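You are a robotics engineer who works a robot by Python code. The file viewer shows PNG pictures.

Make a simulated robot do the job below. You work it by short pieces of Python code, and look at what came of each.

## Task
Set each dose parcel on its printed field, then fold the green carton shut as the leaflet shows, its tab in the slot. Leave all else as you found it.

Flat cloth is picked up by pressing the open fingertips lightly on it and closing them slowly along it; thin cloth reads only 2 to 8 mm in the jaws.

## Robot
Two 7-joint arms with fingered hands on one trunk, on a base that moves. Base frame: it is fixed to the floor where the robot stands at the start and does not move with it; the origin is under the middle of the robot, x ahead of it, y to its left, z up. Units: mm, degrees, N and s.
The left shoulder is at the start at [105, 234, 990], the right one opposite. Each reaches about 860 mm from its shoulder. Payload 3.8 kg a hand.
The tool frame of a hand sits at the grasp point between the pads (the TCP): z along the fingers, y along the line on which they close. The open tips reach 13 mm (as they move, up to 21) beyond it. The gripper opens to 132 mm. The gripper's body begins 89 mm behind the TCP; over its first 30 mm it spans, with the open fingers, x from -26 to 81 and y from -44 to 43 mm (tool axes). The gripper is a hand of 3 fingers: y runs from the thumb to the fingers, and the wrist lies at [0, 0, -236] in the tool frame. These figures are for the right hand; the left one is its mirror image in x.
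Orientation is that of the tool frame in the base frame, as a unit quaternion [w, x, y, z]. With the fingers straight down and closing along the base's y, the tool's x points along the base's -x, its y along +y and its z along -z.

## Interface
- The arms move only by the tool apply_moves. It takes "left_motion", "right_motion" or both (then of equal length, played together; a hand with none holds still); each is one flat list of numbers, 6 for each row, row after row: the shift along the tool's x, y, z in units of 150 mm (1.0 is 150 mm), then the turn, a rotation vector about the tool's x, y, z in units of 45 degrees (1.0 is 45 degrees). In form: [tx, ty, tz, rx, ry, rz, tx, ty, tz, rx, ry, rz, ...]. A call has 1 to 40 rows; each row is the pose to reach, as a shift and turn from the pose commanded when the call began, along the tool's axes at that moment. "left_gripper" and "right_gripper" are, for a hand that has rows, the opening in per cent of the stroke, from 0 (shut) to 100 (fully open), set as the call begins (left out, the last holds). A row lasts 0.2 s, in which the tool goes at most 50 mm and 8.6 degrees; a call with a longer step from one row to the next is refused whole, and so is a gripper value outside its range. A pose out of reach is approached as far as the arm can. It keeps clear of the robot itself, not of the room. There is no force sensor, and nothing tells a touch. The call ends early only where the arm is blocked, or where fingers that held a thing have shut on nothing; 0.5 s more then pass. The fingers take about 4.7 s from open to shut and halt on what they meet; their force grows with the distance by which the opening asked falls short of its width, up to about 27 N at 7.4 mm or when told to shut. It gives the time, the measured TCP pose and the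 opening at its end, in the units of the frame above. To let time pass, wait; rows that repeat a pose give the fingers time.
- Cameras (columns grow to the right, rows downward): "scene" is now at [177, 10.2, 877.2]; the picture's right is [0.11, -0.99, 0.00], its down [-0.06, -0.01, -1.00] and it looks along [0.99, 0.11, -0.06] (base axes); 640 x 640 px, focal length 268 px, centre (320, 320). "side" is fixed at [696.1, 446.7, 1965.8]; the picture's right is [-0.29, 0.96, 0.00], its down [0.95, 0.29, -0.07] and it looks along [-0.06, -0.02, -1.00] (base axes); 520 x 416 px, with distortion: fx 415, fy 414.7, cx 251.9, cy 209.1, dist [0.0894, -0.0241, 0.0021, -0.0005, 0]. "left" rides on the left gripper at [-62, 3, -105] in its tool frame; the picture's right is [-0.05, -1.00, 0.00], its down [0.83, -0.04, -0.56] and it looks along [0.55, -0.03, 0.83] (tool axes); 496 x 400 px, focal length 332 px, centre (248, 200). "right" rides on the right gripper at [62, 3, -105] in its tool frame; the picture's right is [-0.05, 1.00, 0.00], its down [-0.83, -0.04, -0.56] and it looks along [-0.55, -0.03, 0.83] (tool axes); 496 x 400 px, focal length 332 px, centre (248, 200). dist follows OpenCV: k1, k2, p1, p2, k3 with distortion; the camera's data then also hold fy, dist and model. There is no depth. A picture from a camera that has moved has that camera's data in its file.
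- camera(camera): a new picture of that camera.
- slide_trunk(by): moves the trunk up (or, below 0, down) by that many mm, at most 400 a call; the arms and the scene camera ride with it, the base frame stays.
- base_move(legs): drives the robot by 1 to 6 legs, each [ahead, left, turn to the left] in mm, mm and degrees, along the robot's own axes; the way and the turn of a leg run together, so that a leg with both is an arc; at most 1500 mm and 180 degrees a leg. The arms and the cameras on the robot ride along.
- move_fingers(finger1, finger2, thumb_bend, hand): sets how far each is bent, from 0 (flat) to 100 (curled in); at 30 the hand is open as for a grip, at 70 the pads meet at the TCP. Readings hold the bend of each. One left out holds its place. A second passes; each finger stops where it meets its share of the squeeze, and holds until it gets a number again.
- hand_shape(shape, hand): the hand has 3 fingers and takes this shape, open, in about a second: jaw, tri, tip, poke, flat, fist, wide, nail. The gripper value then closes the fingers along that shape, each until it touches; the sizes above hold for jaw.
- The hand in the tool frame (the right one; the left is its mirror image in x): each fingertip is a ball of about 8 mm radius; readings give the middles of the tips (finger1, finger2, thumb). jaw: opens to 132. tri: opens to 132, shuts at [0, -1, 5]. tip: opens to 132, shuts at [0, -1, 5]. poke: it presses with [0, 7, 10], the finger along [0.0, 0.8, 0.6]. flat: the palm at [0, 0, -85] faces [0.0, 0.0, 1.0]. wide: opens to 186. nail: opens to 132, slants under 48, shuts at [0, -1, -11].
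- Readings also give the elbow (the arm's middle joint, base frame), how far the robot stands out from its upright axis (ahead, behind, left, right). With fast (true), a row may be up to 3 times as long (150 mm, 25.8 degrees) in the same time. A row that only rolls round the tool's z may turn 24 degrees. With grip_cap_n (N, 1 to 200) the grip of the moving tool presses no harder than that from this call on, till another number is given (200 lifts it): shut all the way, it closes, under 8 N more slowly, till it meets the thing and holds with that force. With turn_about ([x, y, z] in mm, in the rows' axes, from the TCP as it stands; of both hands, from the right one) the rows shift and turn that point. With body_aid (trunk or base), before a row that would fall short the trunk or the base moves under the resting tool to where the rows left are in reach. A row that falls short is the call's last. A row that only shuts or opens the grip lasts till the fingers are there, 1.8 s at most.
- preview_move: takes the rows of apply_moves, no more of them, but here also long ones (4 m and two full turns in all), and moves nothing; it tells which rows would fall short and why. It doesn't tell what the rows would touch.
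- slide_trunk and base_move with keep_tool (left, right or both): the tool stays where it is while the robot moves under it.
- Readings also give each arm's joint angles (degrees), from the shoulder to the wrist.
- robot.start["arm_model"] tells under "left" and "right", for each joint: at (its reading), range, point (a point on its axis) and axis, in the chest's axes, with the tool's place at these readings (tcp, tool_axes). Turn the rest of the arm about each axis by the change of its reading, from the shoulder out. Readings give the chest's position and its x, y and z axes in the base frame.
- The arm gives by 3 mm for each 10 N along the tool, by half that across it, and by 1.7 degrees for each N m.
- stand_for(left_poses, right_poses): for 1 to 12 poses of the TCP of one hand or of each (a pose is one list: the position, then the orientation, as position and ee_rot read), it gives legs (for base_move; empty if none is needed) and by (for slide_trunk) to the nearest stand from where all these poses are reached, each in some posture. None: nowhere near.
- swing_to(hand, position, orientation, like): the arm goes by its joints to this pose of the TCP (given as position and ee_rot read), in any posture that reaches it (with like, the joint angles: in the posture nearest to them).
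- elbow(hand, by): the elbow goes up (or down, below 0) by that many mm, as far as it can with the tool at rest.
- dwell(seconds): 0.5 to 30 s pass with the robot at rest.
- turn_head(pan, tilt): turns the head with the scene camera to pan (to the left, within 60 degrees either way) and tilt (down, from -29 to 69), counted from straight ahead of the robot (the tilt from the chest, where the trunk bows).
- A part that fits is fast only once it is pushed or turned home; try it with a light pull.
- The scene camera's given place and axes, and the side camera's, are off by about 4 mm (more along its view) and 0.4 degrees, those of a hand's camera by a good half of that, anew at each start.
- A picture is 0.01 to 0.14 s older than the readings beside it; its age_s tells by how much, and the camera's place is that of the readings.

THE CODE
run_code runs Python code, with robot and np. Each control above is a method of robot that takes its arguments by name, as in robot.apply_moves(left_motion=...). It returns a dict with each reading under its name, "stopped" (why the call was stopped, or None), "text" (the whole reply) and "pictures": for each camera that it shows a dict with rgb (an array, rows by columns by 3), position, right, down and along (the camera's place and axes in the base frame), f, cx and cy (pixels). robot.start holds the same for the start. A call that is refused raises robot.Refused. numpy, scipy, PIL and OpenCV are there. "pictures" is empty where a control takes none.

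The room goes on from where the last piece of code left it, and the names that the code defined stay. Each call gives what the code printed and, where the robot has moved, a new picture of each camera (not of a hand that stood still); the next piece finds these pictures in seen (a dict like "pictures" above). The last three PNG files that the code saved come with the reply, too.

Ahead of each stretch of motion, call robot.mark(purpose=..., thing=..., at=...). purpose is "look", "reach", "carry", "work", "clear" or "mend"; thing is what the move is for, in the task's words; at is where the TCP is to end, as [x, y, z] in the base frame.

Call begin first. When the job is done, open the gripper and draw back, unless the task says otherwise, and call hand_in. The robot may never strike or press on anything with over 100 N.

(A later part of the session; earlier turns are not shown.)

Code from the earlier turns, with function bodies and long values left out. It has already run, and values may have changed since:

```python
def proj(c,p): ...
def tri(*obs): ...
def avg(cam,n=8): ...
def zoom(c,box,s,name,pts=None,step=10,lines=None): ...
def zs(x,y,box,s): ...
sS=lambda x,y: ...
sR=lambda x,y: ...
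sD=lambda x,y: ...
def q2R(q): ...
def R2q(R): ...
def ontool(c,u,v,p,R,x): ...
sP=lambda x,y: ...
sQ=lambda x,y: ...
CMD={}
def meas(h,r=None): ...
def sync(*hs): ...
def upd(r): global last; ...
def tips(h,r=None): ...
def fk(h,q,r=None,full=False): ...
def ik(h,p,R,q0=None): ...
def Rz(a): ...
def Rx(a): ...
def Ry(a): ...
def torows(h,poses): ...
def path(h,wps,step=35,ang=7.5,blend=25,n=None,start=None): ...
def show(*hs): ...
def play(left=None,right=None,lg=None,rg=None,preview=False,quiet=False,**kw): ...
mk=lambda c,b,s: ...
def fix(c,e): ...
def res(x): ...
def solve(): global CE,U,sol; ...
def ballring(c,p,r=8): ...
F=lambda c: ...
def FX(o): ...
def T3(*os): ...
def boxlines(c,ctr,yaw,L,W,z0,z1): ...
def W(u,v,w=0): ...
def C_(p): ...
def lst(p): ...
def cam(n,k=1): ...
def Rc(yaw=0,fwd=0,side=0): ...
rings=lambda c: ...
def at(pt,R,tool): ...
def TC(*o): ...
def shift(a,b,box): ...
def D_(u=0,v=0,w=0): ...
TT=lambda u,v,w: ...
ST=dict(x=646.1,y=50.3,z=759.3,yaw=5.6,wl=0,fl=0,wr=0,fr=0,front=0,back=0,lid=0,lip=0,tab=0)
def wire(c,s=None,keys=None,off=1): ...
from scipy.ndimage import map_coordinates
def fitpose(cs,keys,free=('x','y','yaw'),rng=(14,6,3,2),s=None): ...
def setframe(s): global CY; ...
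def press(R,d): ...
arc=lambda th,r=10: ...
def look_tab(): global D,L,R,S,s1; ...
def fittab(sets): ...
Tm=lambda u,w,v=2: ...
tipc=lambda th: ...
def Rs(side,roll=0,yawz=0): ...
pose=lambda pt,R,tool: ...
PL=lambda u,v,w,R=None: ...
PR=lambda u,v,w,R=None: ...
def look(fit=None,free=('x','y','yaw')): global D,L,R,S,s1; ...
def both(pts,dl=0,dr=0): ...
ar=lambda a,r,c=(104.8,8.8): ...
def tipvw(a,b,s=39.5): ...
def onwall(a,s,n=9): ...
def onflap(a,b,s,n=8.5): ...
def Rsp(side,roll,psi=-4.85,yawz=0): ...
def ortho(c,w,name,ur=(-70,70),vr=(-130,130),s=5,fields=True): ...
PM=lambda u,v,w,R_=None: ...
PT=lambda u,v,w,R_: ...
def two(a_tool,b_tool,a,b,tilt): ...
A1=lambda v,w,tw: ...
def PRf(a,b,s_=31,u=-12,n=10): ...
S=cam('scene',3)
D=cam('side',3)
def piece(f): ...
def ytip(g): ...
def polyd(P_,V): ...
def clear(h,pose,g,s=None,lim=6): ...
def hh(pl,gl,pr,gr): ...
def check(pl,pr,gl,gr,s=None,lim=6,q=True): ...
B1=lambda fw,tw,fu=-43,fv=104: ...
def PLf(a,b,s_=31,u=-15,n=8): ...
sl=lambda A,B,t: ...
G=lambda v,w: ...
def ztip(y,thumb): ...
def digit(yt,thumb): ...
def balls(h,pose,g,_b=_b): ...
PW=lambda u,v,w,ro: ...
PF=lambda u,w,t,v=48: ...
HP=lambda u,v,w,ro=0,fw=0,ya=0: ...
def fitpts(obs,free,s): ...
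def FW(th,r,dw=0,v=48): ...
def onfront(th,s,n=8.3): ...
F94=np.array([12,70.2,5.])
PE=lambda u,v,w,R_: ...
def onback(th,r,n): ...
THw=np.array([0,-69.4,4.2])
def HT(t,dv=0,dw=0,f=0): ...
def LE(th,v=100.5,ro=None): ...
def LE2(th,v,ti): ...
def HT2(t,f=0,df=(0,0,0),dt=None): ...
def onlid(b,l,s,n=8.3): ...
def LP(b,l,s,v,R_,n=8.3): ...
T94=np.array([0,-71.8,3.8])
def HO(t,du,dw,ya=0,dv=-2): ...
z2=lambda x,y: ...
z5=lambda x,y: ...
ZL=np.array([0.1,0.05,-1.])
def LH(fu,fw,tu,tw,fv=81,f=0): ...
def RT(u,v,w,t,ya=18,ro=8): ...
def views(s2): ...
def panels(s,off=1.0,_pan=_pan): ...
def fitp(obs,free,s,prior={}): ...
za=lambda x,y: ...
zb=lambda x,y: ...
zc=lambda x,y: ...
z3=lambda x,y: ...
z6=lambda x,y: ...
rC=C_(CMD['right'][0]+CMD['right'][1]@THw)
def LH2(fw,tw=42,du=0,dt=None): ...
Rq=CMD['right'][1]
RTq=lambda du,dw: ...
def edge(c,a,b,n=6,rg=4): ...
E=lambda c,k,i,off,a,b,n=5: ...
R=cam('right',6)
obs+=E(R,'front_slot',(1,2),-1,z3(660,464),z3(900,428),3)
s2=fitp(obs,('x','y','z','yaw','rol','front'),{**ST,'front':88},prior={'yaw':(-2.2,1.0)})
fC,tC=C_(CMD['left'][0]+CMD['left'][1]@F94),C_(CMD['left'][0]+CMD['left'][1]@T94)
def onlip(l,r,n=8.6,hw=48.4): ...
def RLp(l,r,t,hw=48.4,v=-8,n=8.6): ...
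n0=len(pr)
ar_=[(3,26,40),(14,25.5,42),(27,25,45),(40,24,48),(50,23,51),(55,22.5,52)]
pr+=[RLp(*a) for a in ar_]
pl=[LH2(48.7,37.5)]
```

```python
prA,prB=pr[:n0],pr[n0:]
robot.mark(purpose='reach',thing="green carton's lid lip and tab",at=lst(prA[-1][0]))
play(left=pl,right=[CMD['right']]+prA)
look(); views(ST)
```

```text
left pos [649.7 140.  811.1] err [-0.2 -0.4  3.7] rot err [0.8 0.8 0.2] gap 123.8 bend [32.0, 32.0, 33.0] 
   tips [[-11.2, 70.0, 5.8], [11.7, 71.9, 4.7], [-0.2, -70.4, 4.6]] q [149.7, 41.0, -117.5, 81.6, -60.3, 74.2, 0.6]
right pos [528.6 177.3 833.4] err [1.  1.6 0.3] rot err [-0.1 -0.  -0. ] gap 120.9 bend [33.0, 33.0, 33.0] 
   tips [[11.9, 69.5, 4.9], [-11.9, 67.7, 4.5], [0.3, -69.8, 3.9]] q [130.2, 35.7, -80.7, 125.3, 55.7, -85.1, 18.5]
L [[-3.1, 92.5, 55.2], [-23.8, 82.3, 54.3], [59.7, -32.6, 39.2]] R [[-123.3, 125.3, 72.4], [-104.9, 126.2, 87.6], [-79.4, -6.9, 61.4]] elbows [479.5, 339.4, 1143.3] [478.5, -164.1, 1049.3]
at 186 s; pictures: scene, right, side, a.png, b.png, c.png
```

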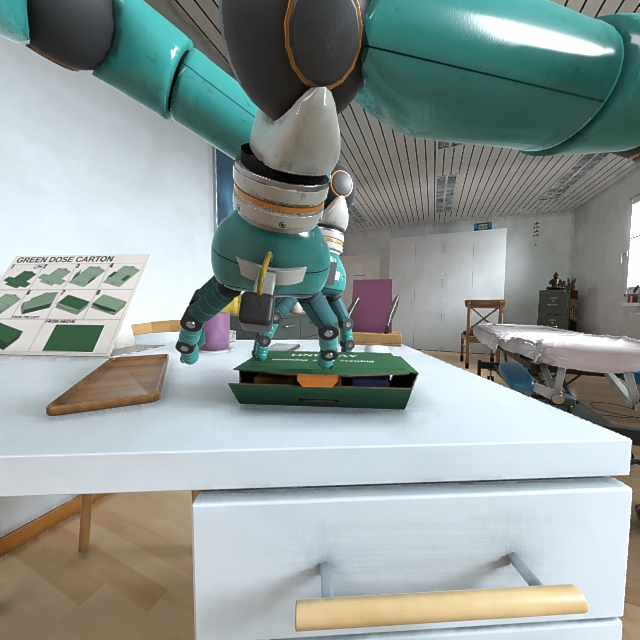

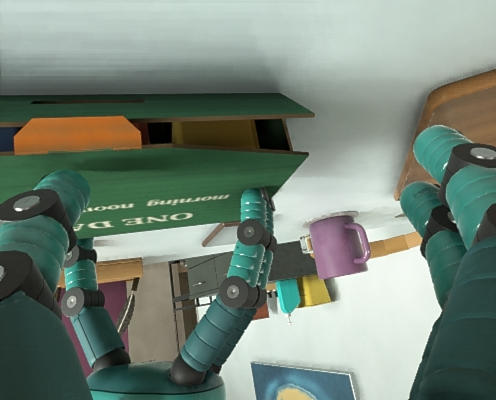

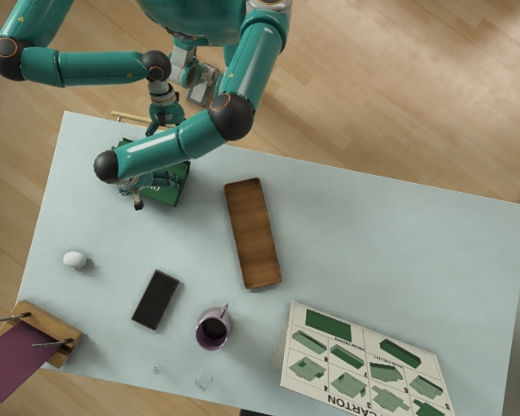

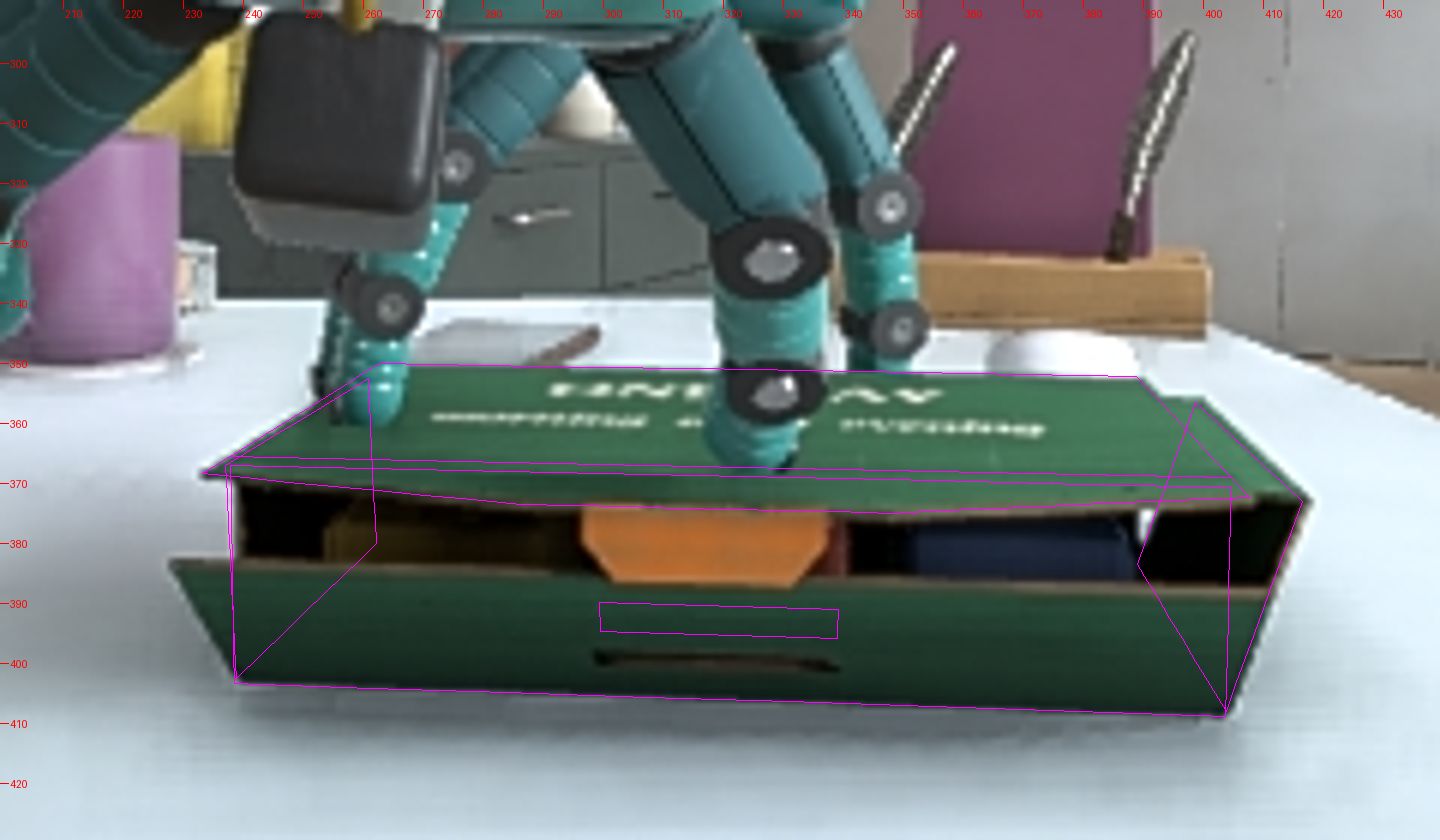

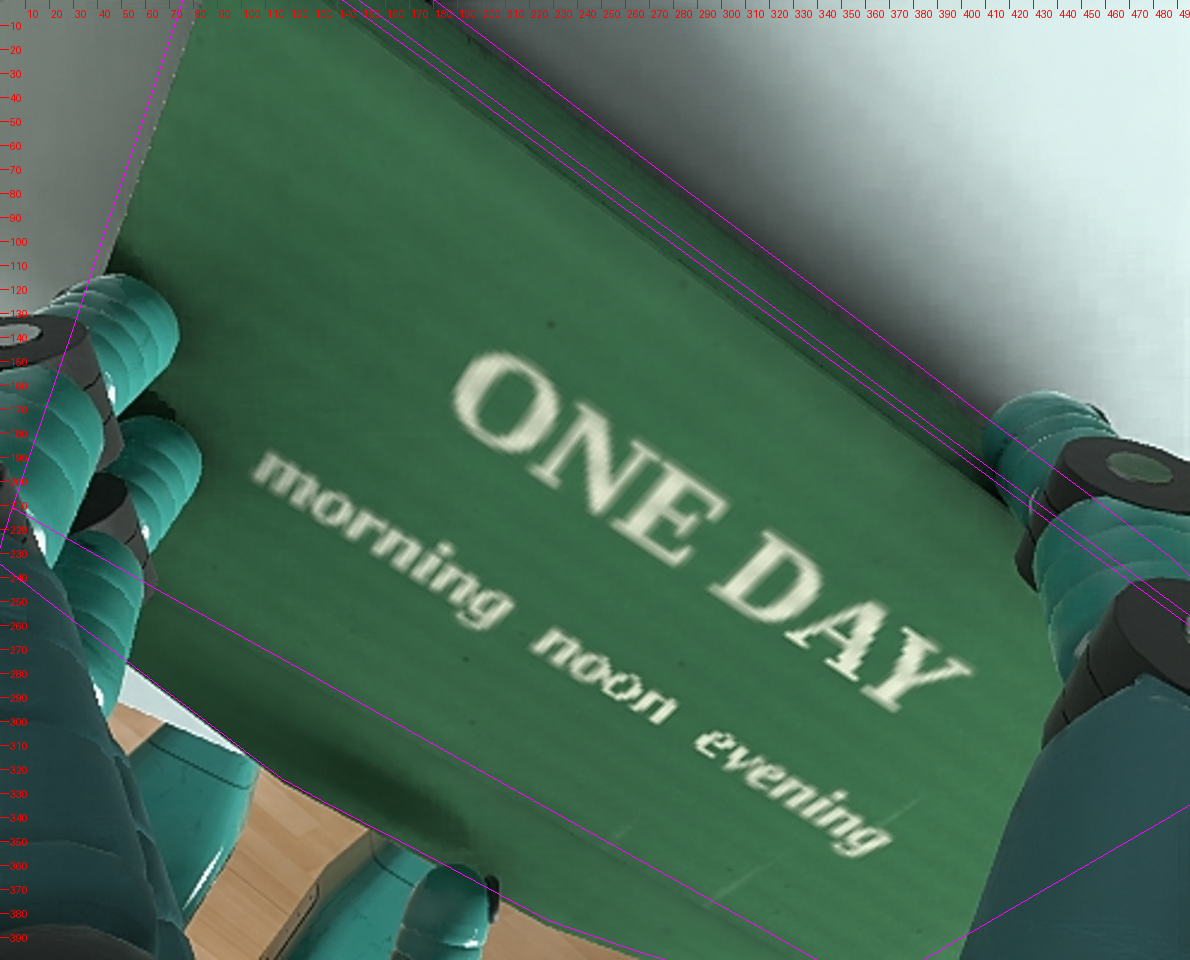

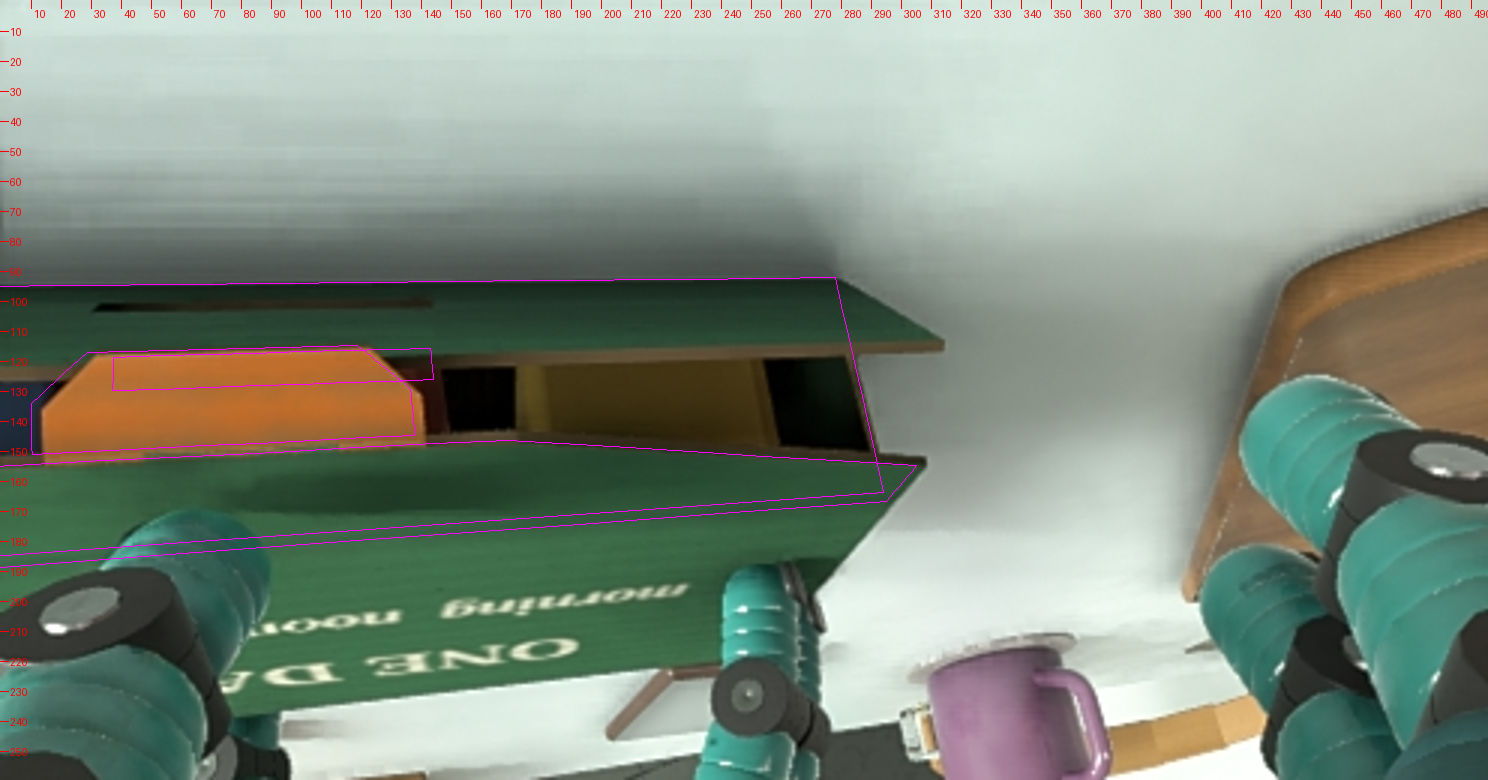

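```python
setframe({**ST,'x':625.0,'y':114.3,'yaw':-2.2,'front':50,'lid':90.7})
FF4=np.array([-12,48,9.]); TH4=np.array([0,-48.5,8.]); g4=60
def ztip(y,thumb): return (4. if thumb else 5.)-18*(max(0,y-75)/26.5)**1.6+(4 if 40<y<56 else 0)
def TF(t,f,tilt,by='th',yw=.12):
    """thumb at t, far finger at f=(u,w); or finger at f=(u,v,w) and thumb at t=(u,w)"""
    Ln=np.linalg.norm(FF4-TH4); z=np.array([np.sin(np.radians(tilt)),yw,-np.cos(np.radians(tilt))])
    if by=='th': return two(TH4,FF4,t,(f[0],t[1]+np.sqrt(Ln**2-(f[0]-t[0])**2-(f[1]-t[2])**2),f[1]),z)
    return two(FF4,TH4,f,(t[0],f[1]-np.sqrt(Ln**2-(f[0]-t[0])**2-(f[2]-t[1])**2),t[1]),z)
def TW_(a,s_,v=-93): u,w=onfront(a,s_,9.2); return (u,v,w)
seq=[(TF((-92,-93,15),(-108,58),48),{}),(TF(TW_(50,29),(-101,60),49),{}),(TF(TW_(63,26),(-96,62),51),{'front':63}),(TF(TW_(77,23.5),(-89,63),53),{'front':77}),(TF(TW_(90,22),(-82,62),54),{'front':90})]
for l,r in[(0,26),(12,25.5),(24,25)]: seq.append((TF(TW_(90,21.5),onlip(l,r,8),54),{'front':90,'lip':l}))
for l,r,tu,tw,t,hw in[(36,24,-68,17,53,48.4),(52,23,-74,15,50,48.4),(68,22,-76,16,48,52.6),(90,20,-72,15,46,49)]:
    u,w=onlip(l,r,8,hw); seq.append((TF((tu,tw),(u,0,w),t,'f'),{'front':90,'lip':l,'lid':90.7-(hw-48.4)/1.85}))
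for e,s_ in seq:
    q_,er=ik('right',*e,[120,46,-92,140,22,-91,25]); print(s_,[lst(C_(e[0]+e[1]@t)) for t in(TH4,FF4,FF4*[-1,1,1])],clear('right',e,g4,s_,5),q_[[3,5]].round(),round(er))
```

```text
{} [[-92.0, -93.0, 15.0], [-108.0, -7.3, 58.0], [-123.5, -4.4, 39.9]] {} [143. -99.] 19
{} [[-78.0, -93.0, 17.3], [-101.0, -8.7, 60.0], [-116.0, -6.8, 41.4]] {'front': ('th0t', -0.2)} [143. -60.] 20
{'front': 63} [[-72.3, -93.0, 20.0], [-96.0, -8.6, 62.0], [-110.4, -6.5, 42.9]] {'front': ('th0t', -0.3)} [143. -64.] 18
{'front': 77} [[-66.6, -93.0, 21.8], [-89.0, -7.8, 63.0], [-102.8, -5.4, 43.5]] {'front': ('th0t', -0.3)} [143. -68.] 15
{'front': 90} [[-61.5, -93.0, 23.0], [-82.0, -6.3, 62.0], [-95.5, -4.0, 42.3]] {'front': ('th0t', -0.3), 'lip': ('f+0t', 3.3), 'tab': ('f+0t', 1.3)} [143. -70.] 9
{'front': 90, 'lip': 0} [[-61.5, -93.0, 22.5], [-80.0, -3.7, 56.4], [-93.6, -2.3, 36.7]] {'front': ('th0t', -0.3), 'lip': ('f-0t', 0.2), 'tab': ('f+0t', -1.2)} [143. -68.] 4
{'front': 90, 'lip': 12} [[-61.5, -93.0, 22.5], [-80.6, -2.0, 50.9], [-94.2, -1.8, 31.1]] {'front': ('th0t', -0.3), 'lip': ('f-0t', 0.2), 'tab': ('f-0t', 2.1)} [143. -67.] 1
{'front': 90, 'lip': 24} [[-61.5, -93.0, 22.5], [-80.1, -0.4, 45.5], [-93.6, -1.3, 25.8]] {'front': ('th0t', -0.3), 'lip': ('f-0t', 0.2), 'tab': ('f-0t', 2.4)} [143. -74.] 0
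{'front': 90, 'lip': 36, 'lid': 90.7} [[-68.0, -93.8, 17.0], [-78.1, -0.0, 40.8], [-92.3, 0.3, 21.4]] {'lip': ('f-0t', 0.2), 'tab': ('f-0t', 3.0)} [143. -93.] 0
{'front': 90, 'lip': 52, 'lid': 90.7} [[-74.0, -95.1, 15.0], [-74.5, -0.0, 35.2], [-89.9, 0.8, 16.8]] {'lip': ('f-0t', 0.1), 'tab': ('f-0t', 3.7)} [140. -97.] 0
{'front': 90, 'lip': 68, 'lid': 88.42972972972973} [[-76.0, -95.1, 16.0], [-69.7, -0.0, 35.2], [-85.9, 1.6, 17.6]] {'lip': ('f-0t', -0.8), 'tab': ('f-0t', 3.6)} [137. -99.] 0
{'front': 90, 'lip': 90, 'lid': 90.37567567567568} [[-72.0, -95.7, 15.0], [-62.0, -0.0, 29.0], [-78.9, 1.2, 12.0]] {'front': ('f-0t', 1.4), 'lip': ('f-0t', -0.2), 'table': ('f+0t', 4.7)} [134. -99.] 0
at 186 s; pictures: none, as the robot has not moved
```

```python
FF4=np.array([-11.9,67.7,4.5]); TH4=np.array([0.3,-69.8,3.9]); g4=90
def mk(yw=.05):
    seq=[(TF((-91,-94,14),(-106,58),45,yw=yw),{}),(TF(TW_(50,29,-94),(-100,60),47,yw=yw),{}),(TF(TW_(63,26,-94),(-94,62),49,yw=yw),{'front':63}),(TF(TW_(77,23,-94),(-87,63),51,yw=yw),{'front':77}),(TF(TW_(90,20.5,-94),(-80,62),52,yw=yw),{'front':90})]
    for l,r in[(0,25),(12,24.5),(24,24)]: seq.append((TF(TW_(90,19.5,-94),onlip(l,r,8),52,yw=yw),{'front':90,'lip':l}))
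    for l,r,tu,tw,t,hw in[(36,23.5,-65,15,52,48.4),(52,22.5,-65,13,51,48.4),(68,22,-64,13,50,52.6),(90,20,-63,13,48,49)]:
        u,w=onlip(l,r,8,hw); seq.append((TF((tu,tw),(u,40,w),t,'f',yw=yw),{'front':90,'lip':l,'lid':90.7-(hw-48.4)/1.85}))
    return seq
q_=None
for e,s_ in mk():
    q_,er=ik('right',*e,[120,46,-92,140,22,-91,25]); print(s_,[lst(C_(e[0]+e[1]@t)) for t in(TH4,FF4,FF4*[-1,1,1])],clear('right',e,g4,s_,6),q_[[3,5]].round(),round(er))
```

```text
{} [[-91.0, -94.0, 14.0], [-106.0, 36.0, 58.0], [-122.5, 37.6, 40.9]] {'table': ('th0t', 6.0)} [ 143. -101.] 0
{} [[-78.0, -94.0, 17.3], [-100.0, 35.4, 60.0], [-115.8, 36.3, 42.2]] {'front': ('th0t', -0.5)} [143. -92.] 0
{'front': 63} [[-72.3, -94.0, 20.0], [-94.0, 35.7, 62.0], [-109.2, 36.8, 43.7]] {'front': ('th0t', -0.4)} [143. -87.] 0
{'front': 77} [[-66.4, -94.0, 21.3], [-87.0, 36.0, 63.0], [-101.6, 37.5, 44.2]] {'front': ('th0t', -0.4)} [142. -89.] 0
{'front': 90} [[-61.5, -94.0, 21.5], [-80.0, 36.7, 62.0], [-94.3, 38.3, 43.0]] {'front': ('th0t', -0.3), 'lip': ('f+0t', 2.5)} [141. -90.] 0
{'front': 90, 'lip': 0} [[-61.5, -94.0, 20.5], [-79.0, 38.1, 56.4], [-93.3, 39.2, 37.4]] {'front': ('th0t', -0.3), 'lip': ('f-0t', 0.1)} [140. -91.] 0
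{'front': 90, 'lip': 12} [[-61.5, -94.0, 20.5], [-79.6, 39.4, 51.1], [-94.0, 39.6, 32.1]] {'front': ('th0t', -0.3), 'lip': ('f-0t', -0.0)} [139. -92.] 0
{'front': 90, 'lip': 24} [[-61.5, -94.0, 20.5], [-79.2, 40.5, 45.9], [-93.5, 40.1, 27.0]] {'front': ('th0t', -0.3), 'lip': ('f-0t', -0.1)} [138. -94.] 0
{'front': 90, 'lip': 36, 'lid': 90.7} [[-65.0, -95.0, 15.0], [-77.7, 40.0, 41.1], [-92.1, 40.1, 22.1]] {'front': ('th0t', 3.2), 'lip': ('f-0t', -0.2)} [138. -96.] 0
{'front': 90, 'lip': 52, 'lid': 90.7} [[-65.0, -95.9, 13.0], [-74.2, 40.0, 35.6], [-89.0, 40.0, 17.0]] {'front': ('th0t', 3.2), 'lip': ('f-0t', -0.4), 'table': ('th0t', 4.9)} [136. -97.] 0
{'front': 90, 'lip': 68, 'lid': 88.42972972972973} [[-64.0, -96.1, 13.0], [-69.7, 40.0, 35.2], [-84.8, 40.2, 16.9]] {'front': ('th0t', 2.1), 'lip': ('f-0t', -1.3), 'table': ('th0t', 4.9)} [135. -97.] 0
{'front': 90, 'lip': 90, 'lid': 90.37567567567568} [[-63.0, -97.1, 13.0], [-62.0, 40.0, 29.0], [-77.9, 40.1, 11.3]] {'wr': ('th0t', 6.0), 'front': ('f-0t', 1.0), 'lip': ('f-0t', -0.6), 'table': ('f+0t', 3.6)} [131. -98.] 0
at 186 s; pictures: none, as the robot has not moved
```

```python
yw=.05
e0=TF((-90,-94,14),(-105,58),38,yw=yw)
pr=path('right',[RT(-96,-28,58,38,13,9),TF((-98,-84,28),(-112,66),37,yw=yw),e0],step=22,blend=5); n0=len(pr)
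fr=[(50,29,(-99,60),40),(63,26,(-94,62),43),(77,23,(-88,63),46),(87,21,(-83,63),48),(92,20,(-81,62),49)]
pr+=[TF(TW_(a,s_,-94),f,t,yw=yw) for a,s_,f,t in fr]
print([clear('right',e,90,s_,4) for e,s_ in zip(pr,[{}]*n0+[{'front':a[0]} for a in fr])])
t=robot.preview_move(right_motion=torows('right',pr))['text']; assert 'every row' in t,t
robot.mark(purpose='mend',thing="green carton's front wall",at=lst(pr[-1][0]))
play(right=pr)
look(); ST['front']=90; views(ST)
```

```text
[{'lip': ('th0t', 3.1), 'tab': ('th0t', 3.1)}, {}, {}, {}, {}, {}, {}, {'front': ('th0', -1.0)}, {'front': ('th0t', -0.4)}, {'front': ('th0t', -0.3)}, {'front': ('th0t', -0.3)}, {'front': ('th0t', -0.3), 'lip': ('f+0t', 3.8)}]
right pos [545.3  88.1 799.4] err [-0.7 -0.4  0.1] rot err [ 0.1  0.2 -0.3] gap 120.6 bend [33.0, 33.0, 34.0] 
   tips [[11.9, 69.5, 4.9], [-11.9, 67.7, 4.5], [0.3, -69.8, 3.9]] q [118.3, 50.1, -87.1, 140.9, 28.7, -87.1, 26.8]
L [[-3.4, 94.1, 55.3], [-23.9, 83.8, 54.3], [60.8, -30.1, 38.5]] R [[-96.7, 39.0, 44.2], [-81.3, 35.9, 62.3], [-61.9, -94.4, 21.3]] elbows [480.2, 340.1, 1137.4] [459.9, -256.1, 995.4]
at 189 s; pictures: scene, right, side, a.png, b.png, c.png
```

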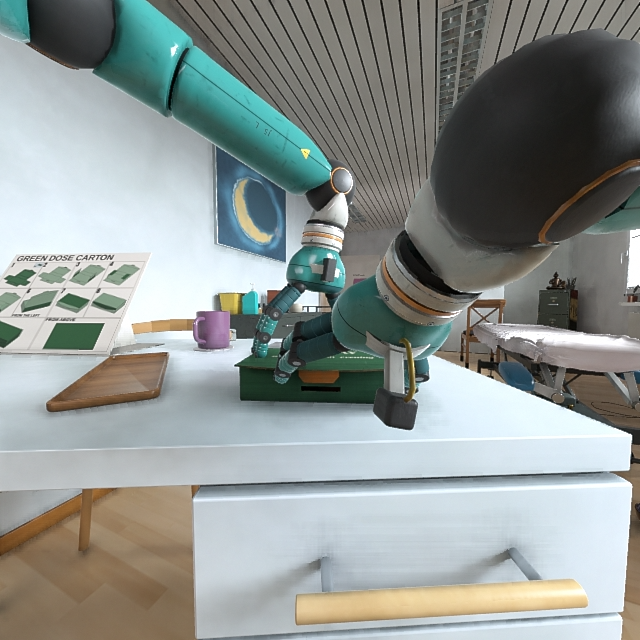

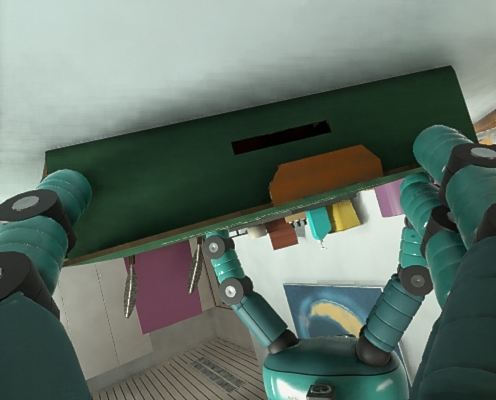

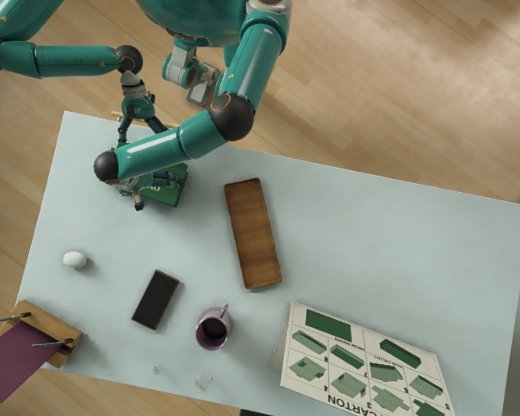

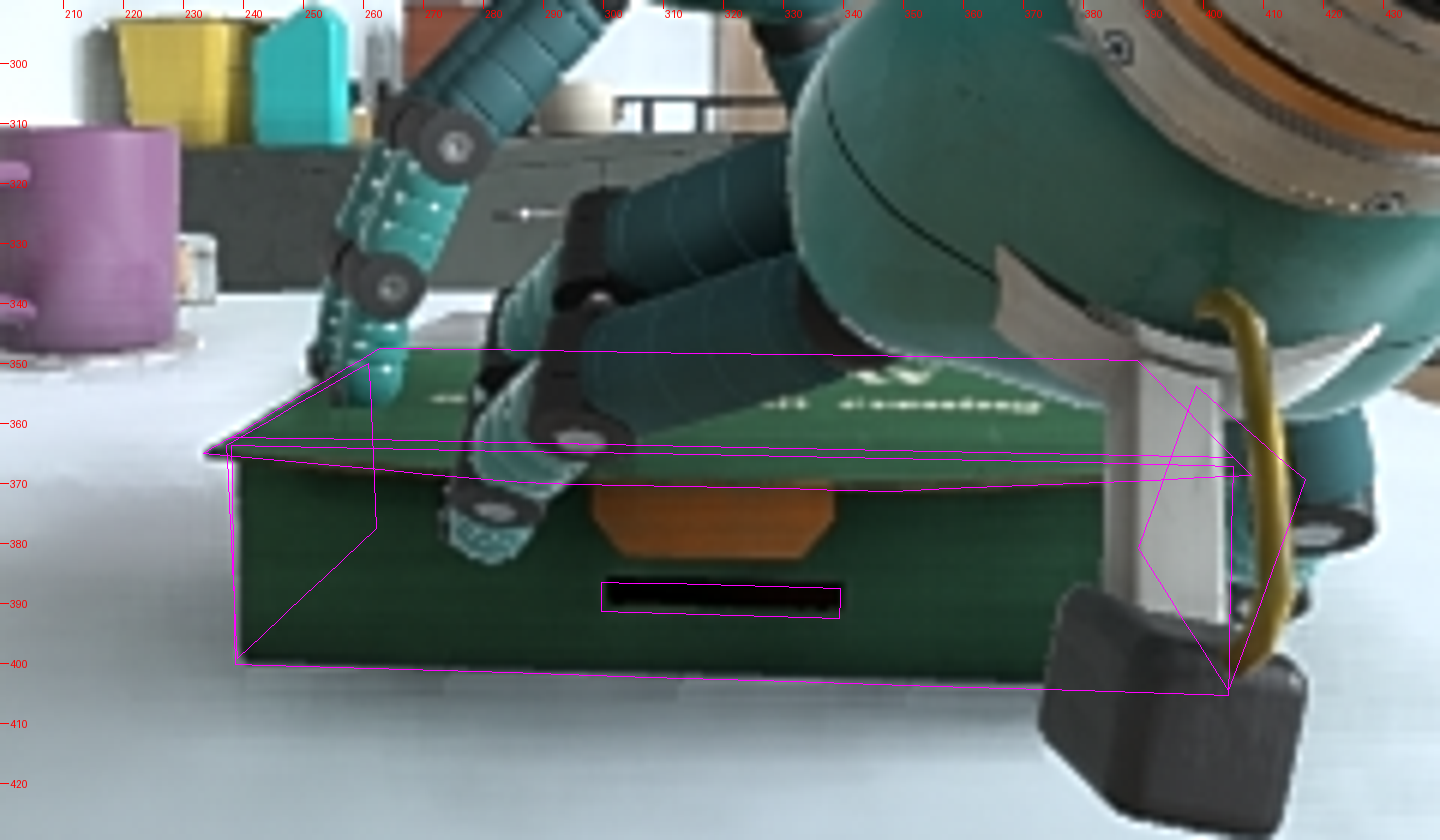

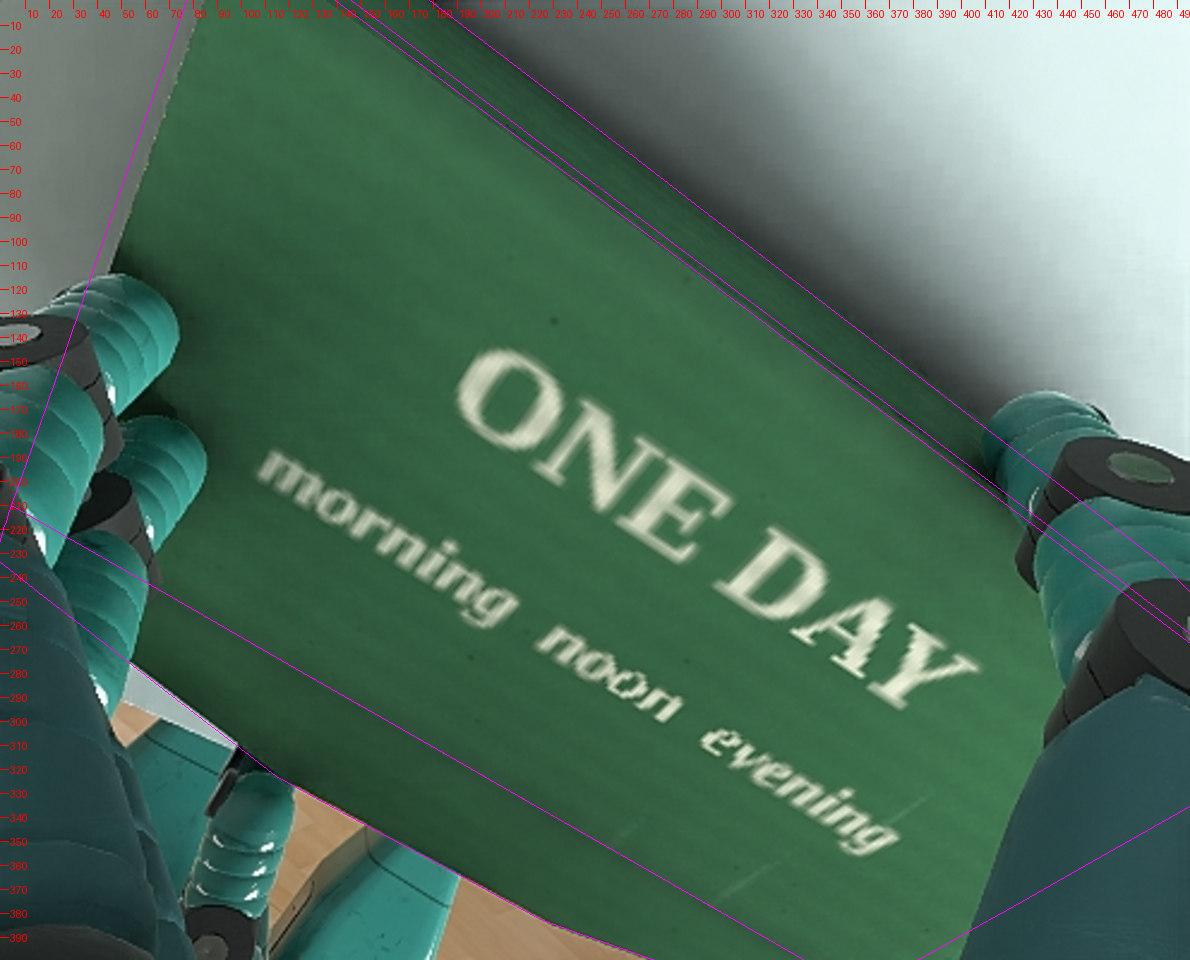

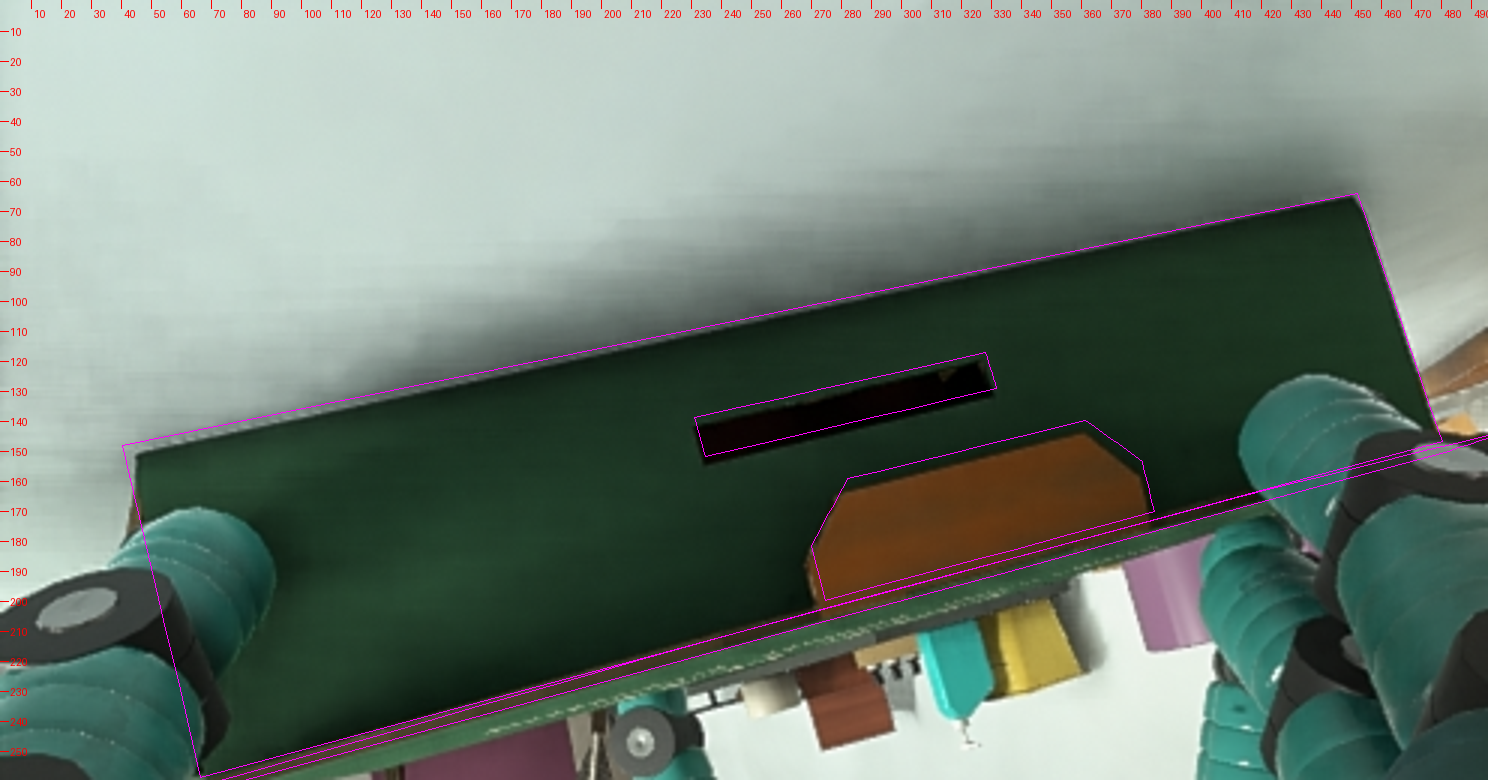

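```python
rows=[(0,24.5,-60.6,20.5,50),(11,24.5,-60.4,20,51),(23,24,-60.4,19,52),(35,23.5,-61,17.5,52),(47,23,-62.5,15.5,52),(56,22.5,-63.5,14,51)]
pr=[TF((tu,-94.3,tw),onlip(l,r,7.8,49),t,yw=yw) for l,r,tu,tw,t in rows]
robot.mark(purpose='work',thing="green carton's lid lip and tab",at=lst(pr[-1][0]))
play(right=pr)
look(); print('cmd',C_(CMD['right'][0]+CMD['right'][1]@FF4)); ST.update(lid=90.3,lip=52); views(ST)
```

```text
right pos [548.   90.5 783.9] err [-0.8 -0.8  2.1] rot err [ 0.4 -0.3  0.4] gap 120.5 bend [33.0, 33.0, 34.0] 
   tips [[11.9, 69.5, 4.9], [-12.3, 68.7, 5.0], [-0.1, -68.9, 3.9]] q [119.7, 41.7, -89.0, 136.2, 31.3, -97.3, 26.2]
L [[-3.5, 94.1, 55.4], [-23.6, 82.0, 54.0], [59.5, -32.6, 39.3]] R [[-89.0, 42.5, 18.5], [-73.8, 42.0, 37.4], [-63.6, -94.1, 16.1]] elbows [480.2, 340.1, 1137.4] [470.0, -212.1, 991.0]
cmd [-73.   41.8  34.7]
at 190 s; pictures: scene, right, side, a.png, b.png, c.png
```

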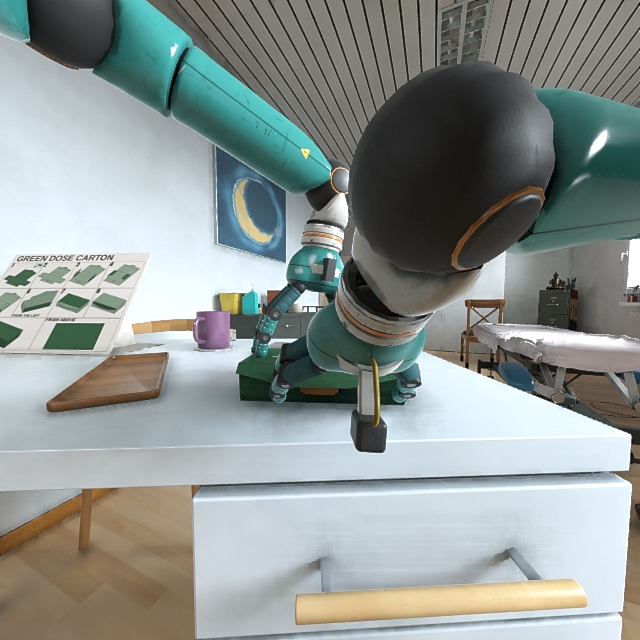

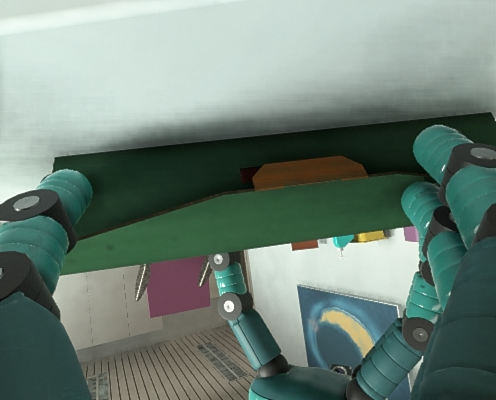

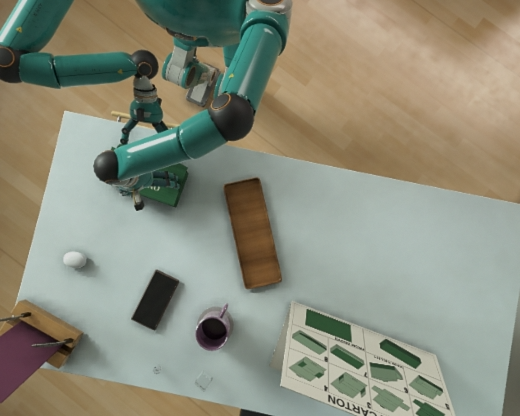

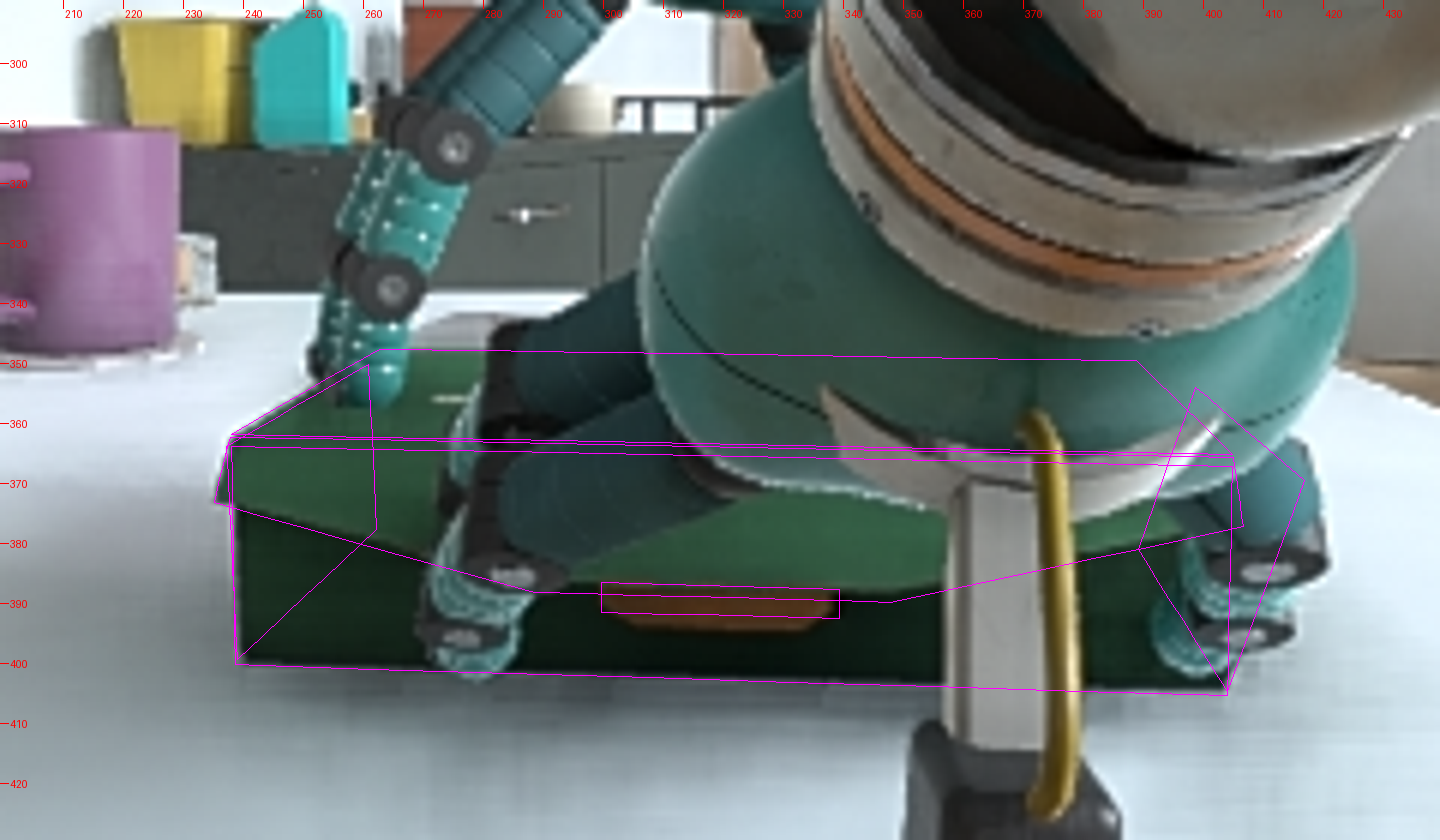

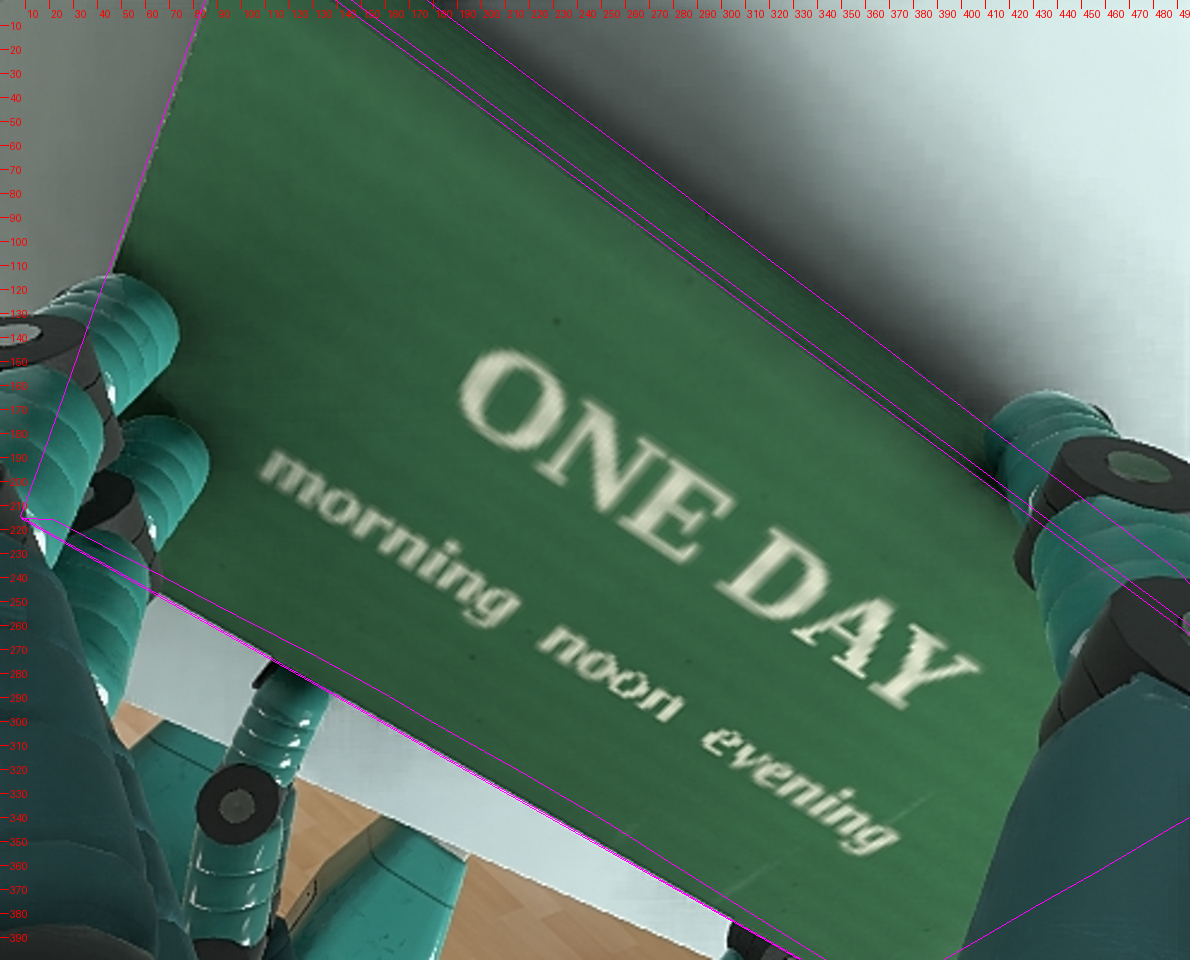

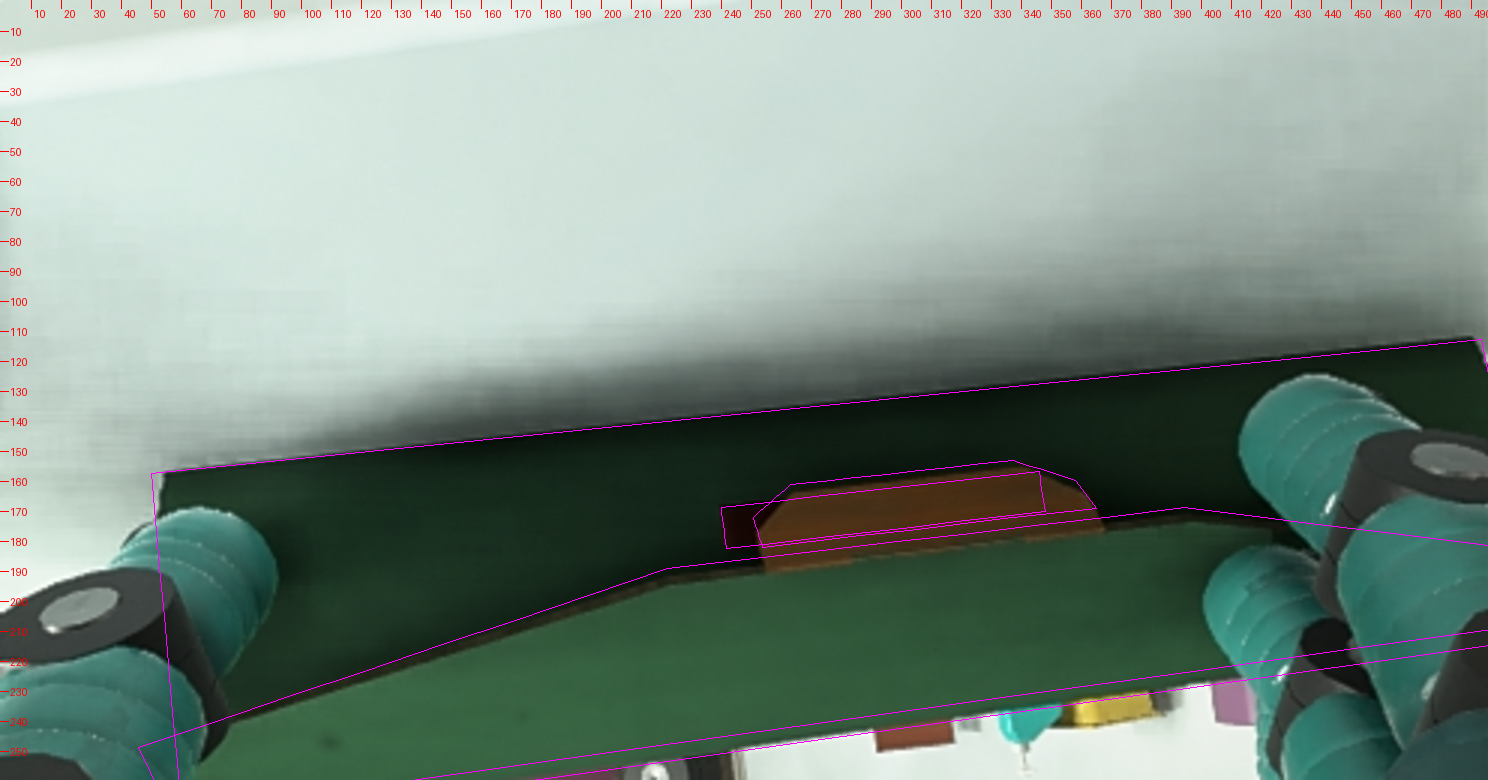

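```python
fC,tC=C_(CMD['left'][0]+CMD['left'][1]@F94),C_(CMD['left'][0]+CMD['left'][1]@T94); print(fC,tC)
pl=[LH2(53,39),LH2(56.5,40),LH2(57.3,40.3)]
RP=lambda u,w,tu=-63.5,tw=14,t=51:TF((tu,tw),(u,41.8,w),t,'f',yw=yw)
pr=[RP(-72,35),RP(-70.3,35.8),RP(-68.5,36.5),RP(-67,36.7)]
robot.mark(purpose='work',thing="green carton's tab into the slot",at=lst(pr[-1][0]))
play(left=pl,right=pr)
look(); ST.update(lid=88.2,lip=67)
def views2(s2):
    zoom(S,(220,330,420,420),7,'a.png',lines=wire(S,s2,['front','lid','lip'],-1))
    Rb={**R,'rgb':(255*(R['rgb']/255.)**.55).astype(np.uint8)}
    zoom(Rb,(200,120,400,220),7.5,'b.png')
    zoom(Rb,(0,60,496,300),3,'c.png',lines=wire(R,s2,['lip','tab','front','front_slot'],-1))
views2(ST)
```

```text
[-22.1  81.6  48.7] [ 60.8 -33.7  37.5]
left pos [650.5 140.3 813.6] err [ 0.6 -0.2  0.4] rot err [ 0.3 -0.   0.1] gap 122.3 bend [32.0, 36.0, 33.0] 
   tips [[-11.2, 70.0, 5.8], [12.7, 64.8, 7.1], [-0.8, -71.0, 3.7]] q [150.0, 40.0, -117.5, 79.9, -59.8, 76.2, -0.1]
right pos [550.7  90.5 783.9] err [-1.1 -1.   1.1] rot err [ 0.3 -0.2  0.7] gap 121.0 bend [33.0, 33.0, 33.0] 
   tips [[11.9, 69.5, 4.9], [-12.1, 69.4, 4.5], [0.1, -70.3, 4.5]] q [119.3, 40.6, -88.8, 135.0, 31.8, -98.3, 27.8]
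L [[-1.6, 92.9, 59.6], [-19.4, 76.8, 55.1], [61.5, -32.2, 40.7]] R [[-83.7, 43.1, 19.5], [-69.1, 42.4, 38.5], [-63.0, -95.6, 14.4]] elbows [482.8, 329.3, 1139.5] [475.9, -204.8, 988.6]
at 192 s; pictures: scene, right, side, a.png, b.png, c.png
```

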